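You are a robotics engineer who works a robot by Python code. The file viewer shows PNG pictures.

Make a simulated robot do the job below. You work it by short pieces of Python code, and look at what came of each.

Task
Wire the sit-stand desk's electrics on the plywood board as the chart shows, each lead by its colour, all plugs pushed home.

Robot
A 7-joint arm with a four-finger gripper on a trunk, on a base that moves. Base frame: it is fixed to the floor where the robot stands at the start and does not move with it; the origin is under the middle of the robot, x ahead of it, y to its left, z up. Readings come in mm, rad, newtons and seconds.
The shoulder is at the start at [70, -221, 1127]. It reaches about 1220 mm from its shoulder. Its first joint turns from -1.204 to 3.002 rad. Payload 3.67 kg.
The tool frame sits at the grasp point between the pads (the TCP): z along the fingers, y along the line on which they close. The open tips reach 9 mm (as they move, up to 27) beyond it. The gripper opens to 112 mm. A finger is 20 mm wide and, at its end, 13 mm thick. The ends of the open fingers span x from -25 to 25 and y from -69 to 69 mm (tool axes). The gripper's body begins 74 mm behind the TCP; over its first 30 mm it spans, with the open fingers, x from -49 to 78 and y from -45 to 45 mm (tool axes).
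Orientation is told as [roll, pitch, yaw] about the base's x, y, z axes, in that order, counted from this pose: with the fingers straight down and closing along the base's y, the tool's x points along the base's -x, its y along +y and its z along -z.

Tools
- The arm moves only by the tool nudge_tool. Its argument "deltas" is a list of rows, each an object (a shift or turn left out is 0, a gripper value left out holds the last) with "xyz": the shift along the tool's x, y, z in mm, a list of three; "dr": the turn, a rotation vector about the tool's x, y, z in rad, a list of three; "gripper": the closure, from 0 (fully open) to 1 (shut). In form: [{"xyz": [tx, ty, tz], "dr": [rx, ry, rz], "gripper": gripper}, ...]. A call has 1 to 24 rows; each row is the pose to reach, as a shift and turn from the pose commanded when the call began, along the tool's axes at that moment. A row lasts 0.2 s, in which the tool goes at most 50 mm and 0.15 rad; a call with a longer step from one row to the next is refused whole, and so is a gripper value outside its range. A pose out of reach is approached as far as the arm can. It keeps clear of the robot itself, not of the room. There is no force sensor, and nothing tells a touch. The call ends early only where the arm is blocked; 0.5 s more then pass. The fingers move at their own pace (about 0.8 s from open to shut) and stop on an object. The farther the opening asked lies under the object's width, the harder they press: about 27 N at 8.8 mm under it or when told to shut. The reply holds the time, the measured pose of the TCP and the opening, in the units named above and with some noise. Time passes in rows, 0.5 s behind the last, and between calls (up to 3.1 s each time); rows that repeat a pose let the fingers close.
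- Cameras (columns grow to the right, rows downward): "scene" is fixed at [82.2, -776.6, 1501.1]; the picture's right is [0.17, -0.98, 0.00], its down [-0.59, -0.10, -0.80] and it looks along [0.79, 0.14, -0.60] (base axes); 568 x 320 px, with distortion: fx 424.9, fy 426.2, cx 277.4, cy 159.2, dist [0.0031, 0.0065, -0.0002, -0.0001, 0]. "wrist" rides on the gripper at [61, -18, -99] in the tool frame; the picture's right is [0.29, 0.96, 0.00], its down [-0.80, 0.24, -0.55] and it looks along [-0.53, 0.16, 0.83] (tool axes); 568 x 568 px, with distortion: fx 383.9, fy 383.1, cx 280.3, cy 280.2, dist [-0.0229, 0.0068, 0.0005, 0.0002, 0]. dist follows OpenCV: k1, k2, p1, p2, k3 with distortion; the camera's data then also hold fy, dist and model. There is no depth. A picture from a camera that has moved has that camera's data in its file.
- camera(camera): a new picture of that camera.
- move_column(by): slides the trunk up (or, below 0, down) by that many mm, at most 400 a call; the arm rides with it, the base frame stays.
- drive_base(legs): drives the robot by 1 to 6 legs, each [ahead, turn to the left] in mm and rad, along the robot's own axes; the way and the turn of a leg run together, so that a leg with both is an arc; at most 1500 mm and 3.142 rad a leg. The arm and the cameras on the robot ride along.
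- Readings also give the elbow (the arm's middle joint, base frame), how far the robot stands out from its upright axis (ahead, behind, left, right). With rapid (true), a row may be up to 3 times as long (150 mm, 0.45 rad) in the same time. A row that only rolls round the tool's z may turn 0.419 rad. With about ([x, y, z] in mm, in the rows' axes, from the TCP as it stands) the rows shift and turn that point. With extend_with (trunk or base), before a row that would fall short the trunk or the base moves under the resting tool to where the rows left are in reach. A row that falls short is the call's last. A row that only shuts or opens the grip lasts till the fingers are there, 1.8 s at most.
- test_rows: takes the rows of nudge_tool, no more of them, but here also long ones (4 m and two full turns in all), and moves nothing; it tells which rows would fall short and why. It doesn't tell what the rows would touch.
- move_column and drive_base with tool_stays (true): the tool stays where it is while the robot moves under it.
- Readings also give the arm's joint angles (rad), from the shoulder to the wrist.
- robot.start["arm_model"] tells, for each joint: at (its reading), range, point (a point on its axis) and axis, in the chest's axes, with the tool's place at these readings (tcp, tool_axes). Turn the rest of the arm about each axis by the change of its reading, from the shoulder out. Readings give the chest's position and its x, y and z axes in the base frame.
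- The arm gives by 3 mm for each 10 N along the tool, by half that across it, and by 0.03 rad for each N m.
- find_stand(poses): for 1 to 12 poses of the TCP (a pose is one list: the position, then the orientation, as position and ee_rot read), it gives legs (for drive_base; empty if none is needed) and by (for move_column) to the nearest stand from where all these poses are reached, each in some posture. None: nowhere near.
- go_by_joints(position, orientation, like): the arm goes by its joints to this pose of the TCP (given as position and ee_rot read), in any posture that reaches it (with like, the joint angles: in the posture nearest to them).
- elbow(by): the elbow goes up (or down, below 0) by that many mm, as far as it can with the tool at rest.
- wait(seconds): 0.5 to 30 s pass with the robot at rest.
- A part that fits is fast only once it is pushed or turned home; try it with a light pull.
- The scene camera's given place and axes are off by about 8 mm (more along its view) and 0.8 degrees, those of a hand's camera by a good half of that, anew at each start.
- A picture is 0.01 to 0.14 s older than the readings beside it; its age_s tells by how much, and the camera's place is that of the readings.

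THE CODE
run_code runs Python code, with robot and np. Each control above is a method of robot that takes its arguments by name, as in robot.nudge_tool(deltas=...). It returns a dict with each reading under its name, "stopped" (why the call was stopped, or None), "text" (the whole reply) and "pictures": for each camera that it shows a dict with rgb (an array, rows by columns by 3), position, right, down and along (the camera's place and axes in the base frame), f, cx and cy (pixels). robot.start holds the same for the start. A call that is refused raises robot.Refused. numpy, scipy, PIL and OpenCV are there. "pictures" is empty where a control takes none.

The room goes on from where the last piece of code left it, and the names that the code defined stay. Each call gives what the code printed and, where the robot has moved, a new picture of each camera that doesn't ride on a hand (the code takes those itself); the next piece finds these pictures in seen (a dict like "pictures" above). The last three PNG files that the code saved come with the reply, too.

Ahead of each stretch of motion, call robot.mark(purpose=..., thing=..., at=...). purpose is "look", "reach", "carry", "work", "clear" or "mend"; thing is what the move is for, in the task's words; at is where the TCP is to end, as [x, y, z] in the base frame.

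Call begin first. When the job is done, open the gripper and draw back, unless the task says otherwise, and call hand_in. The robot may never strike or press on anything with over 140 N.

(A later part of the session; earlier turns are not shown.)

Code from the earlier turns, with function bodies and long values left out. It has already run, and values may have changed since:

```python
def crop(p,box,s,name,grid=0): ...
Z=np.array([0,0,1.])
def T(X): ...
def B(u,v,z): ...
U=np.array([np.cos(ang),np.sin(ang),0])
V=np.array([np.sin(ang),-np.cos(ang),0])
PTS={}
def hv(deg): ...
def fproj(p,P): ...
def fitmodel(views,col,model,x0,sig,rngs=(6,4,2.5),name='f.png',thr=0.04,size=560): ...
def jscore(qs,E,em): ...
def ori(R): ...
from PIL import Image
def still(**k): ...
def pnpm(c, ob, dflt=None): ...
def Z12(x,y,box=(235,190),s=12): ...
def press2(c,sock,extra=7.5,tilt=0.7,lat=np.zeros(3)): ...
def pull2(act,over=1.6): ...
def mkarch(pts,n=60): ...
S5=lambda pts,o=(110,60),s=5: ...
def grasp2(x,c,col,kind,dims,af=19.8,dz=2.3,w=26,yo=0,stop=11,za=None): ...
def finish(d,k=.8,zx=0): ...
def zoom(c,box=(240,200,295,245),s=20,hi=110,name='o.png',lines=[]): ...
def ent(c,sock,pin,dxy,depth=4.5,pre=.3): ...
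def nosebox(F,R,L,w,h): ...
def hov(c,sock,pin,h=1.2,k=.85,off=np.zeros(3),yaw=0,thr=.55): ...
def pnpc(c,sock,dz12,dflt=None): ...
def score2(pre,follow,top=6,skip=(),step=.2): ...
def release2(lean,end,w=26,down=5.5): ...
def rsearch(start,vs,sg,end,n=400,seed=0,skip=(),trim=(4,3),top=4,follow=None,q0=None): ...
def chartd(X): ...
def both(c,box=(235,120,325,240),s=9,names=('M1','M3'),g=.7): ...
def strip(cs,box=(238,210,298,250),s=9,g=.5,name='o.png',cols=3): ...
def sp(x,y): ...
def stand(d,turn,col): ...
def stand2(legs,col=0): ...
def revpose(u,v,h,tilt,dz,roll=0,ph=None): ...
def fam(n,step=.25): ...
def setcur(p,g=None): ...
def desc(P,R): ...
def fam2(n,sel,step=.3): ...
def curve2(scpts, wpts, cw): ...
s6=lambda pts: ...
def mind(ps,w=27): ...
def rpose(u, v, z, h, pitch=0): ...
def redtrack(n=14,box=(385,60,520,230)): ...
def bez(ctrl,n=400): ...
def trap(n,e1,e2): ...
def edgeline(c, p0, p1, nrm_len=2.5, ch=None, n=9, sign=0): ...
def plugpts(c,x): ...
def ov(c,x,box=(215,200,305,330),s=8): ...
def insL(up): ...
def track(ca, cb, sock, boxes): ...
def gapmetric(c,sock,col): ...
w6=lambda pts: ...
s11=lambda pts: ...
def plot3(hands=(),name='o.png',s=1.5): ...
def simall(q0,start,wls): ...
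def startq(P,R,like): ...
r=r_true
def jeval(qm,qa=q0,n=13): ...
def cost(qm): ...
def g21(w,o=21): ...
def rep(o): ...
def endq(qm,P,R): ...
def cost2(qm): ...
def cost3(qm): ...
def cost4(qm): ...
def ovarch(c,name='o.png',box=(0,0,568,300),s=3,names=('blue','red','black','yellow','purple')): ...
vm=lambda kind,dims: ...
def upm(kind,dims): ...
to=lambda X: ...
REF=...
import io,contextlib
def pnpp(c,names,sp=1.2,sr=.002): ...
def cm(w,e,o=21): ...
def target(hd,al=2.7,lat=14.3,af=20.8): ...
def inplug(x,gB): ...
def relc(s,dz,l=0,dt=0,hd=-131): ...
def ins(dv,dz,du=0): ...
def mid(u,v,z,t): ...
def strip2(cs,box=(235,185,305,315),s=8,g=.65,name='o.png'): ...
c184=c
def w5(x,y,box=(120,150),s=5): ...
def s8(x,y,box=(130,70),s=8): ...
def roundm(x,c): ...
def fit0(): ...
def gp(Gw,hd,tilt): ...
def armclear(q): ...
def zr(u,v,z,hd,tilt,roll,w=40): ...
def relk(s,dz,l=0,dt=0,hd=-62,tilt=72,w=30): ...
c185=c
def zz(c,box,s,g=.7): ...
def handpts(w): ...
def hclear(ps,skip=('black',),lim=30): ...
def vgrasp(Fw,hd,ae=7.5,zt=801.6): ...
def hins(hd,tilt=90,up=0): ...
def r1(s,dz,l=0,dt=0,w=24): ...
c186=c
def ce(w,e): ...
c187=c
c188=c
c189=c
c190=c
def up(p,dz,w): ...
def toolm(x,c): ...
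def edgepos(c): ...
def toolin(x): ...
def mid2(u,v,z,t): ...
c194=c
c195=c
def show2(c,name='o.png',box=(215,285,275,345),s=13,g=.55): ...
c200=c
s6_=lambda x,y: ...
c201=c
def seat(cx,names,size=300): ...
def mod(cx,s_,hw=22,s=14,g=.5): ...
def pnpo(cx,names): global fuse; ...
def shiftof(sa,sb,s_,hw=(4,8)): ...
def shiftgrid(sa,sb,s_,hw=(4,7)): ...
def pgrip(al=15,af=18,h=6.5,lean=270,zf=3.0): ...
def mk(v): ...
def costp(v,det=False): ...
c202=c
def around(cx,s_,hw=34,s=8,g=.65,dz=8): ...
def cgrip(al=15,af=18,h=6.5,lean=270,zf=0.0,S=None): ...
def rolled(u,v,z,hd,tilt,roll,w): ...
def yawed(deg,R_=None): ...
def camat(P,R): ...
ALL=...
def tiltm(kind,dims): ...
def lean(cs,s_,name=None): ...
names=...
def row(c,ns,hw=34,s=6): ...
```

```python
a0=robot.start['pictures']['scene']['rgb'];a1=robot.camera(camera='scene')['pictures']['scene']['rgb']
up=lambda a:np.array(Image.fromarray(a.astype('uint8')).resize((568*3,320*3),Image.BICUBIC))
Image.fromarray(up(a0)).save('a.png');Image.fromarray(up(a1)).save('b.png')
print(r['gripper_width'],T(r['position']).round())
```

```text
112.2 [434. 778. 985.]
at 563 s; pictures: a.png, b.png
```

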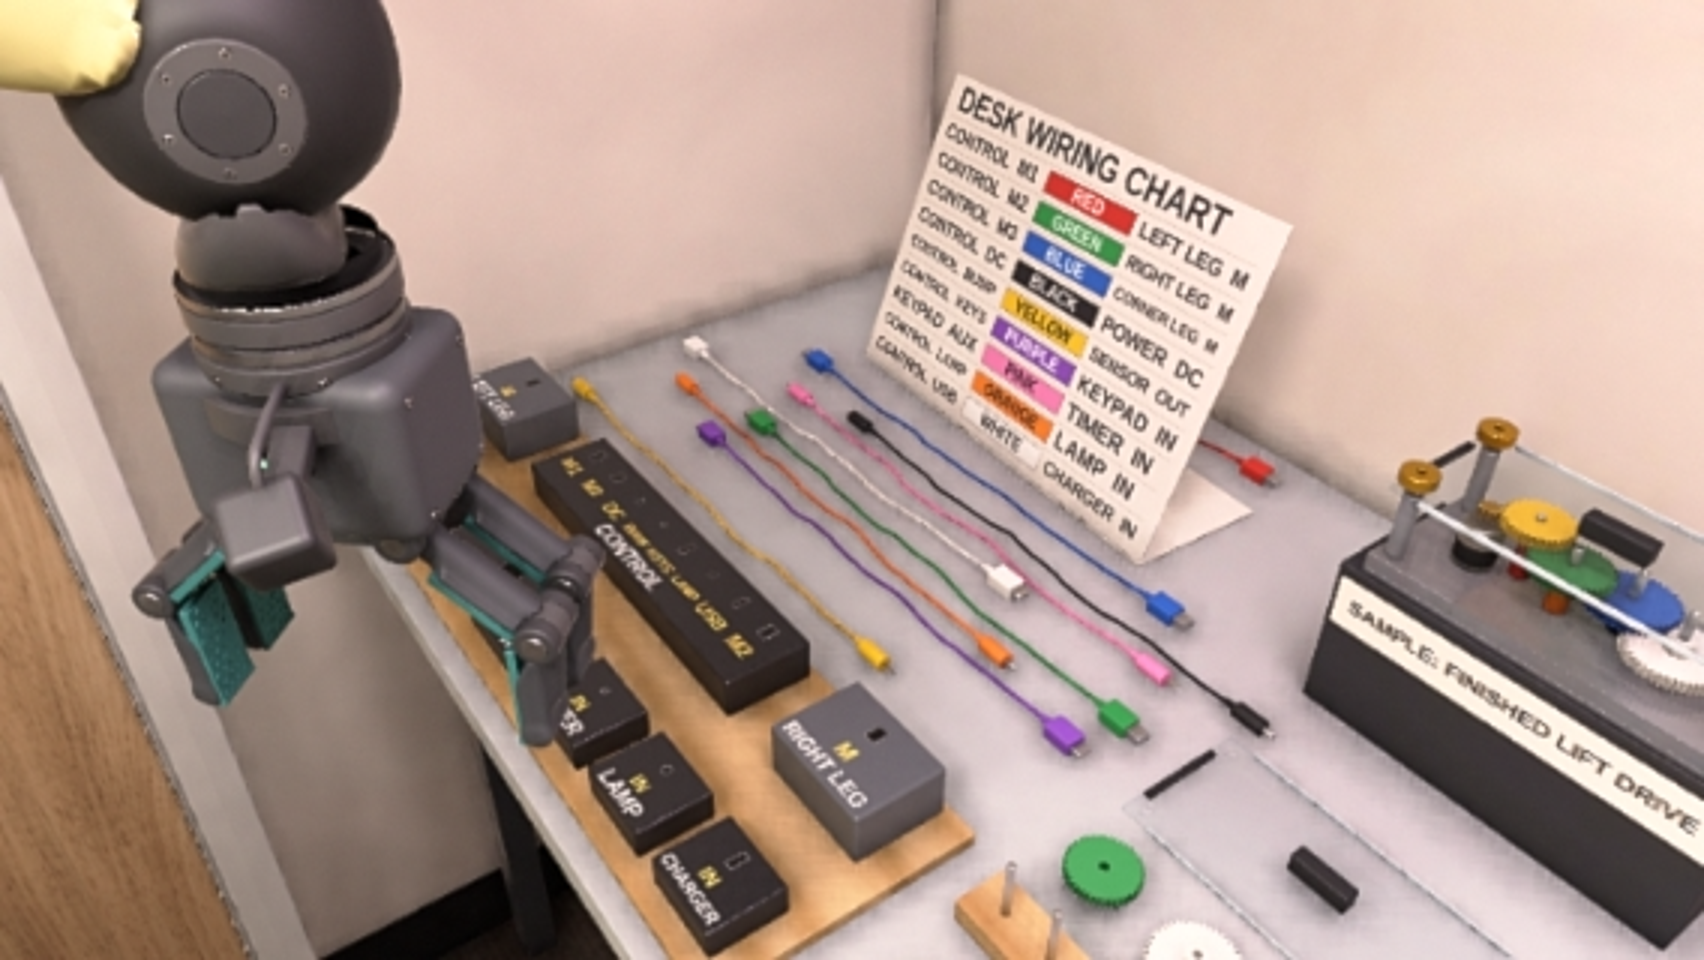

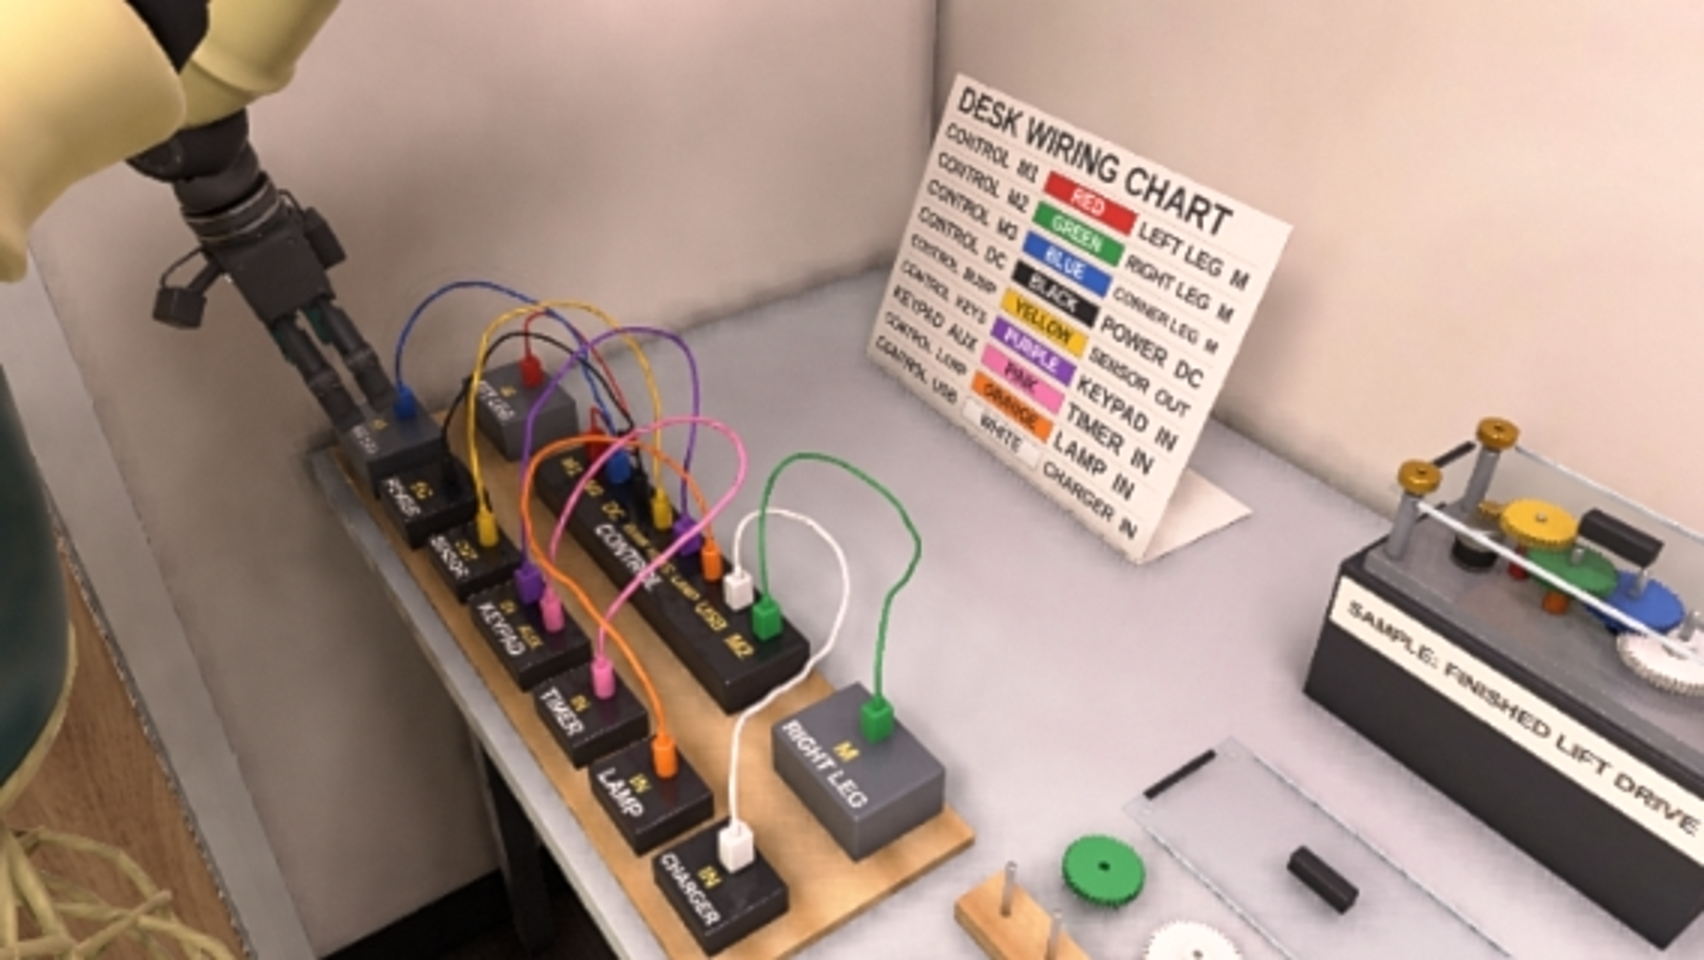

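Request:
hand_in()

```text
Handed in.
```

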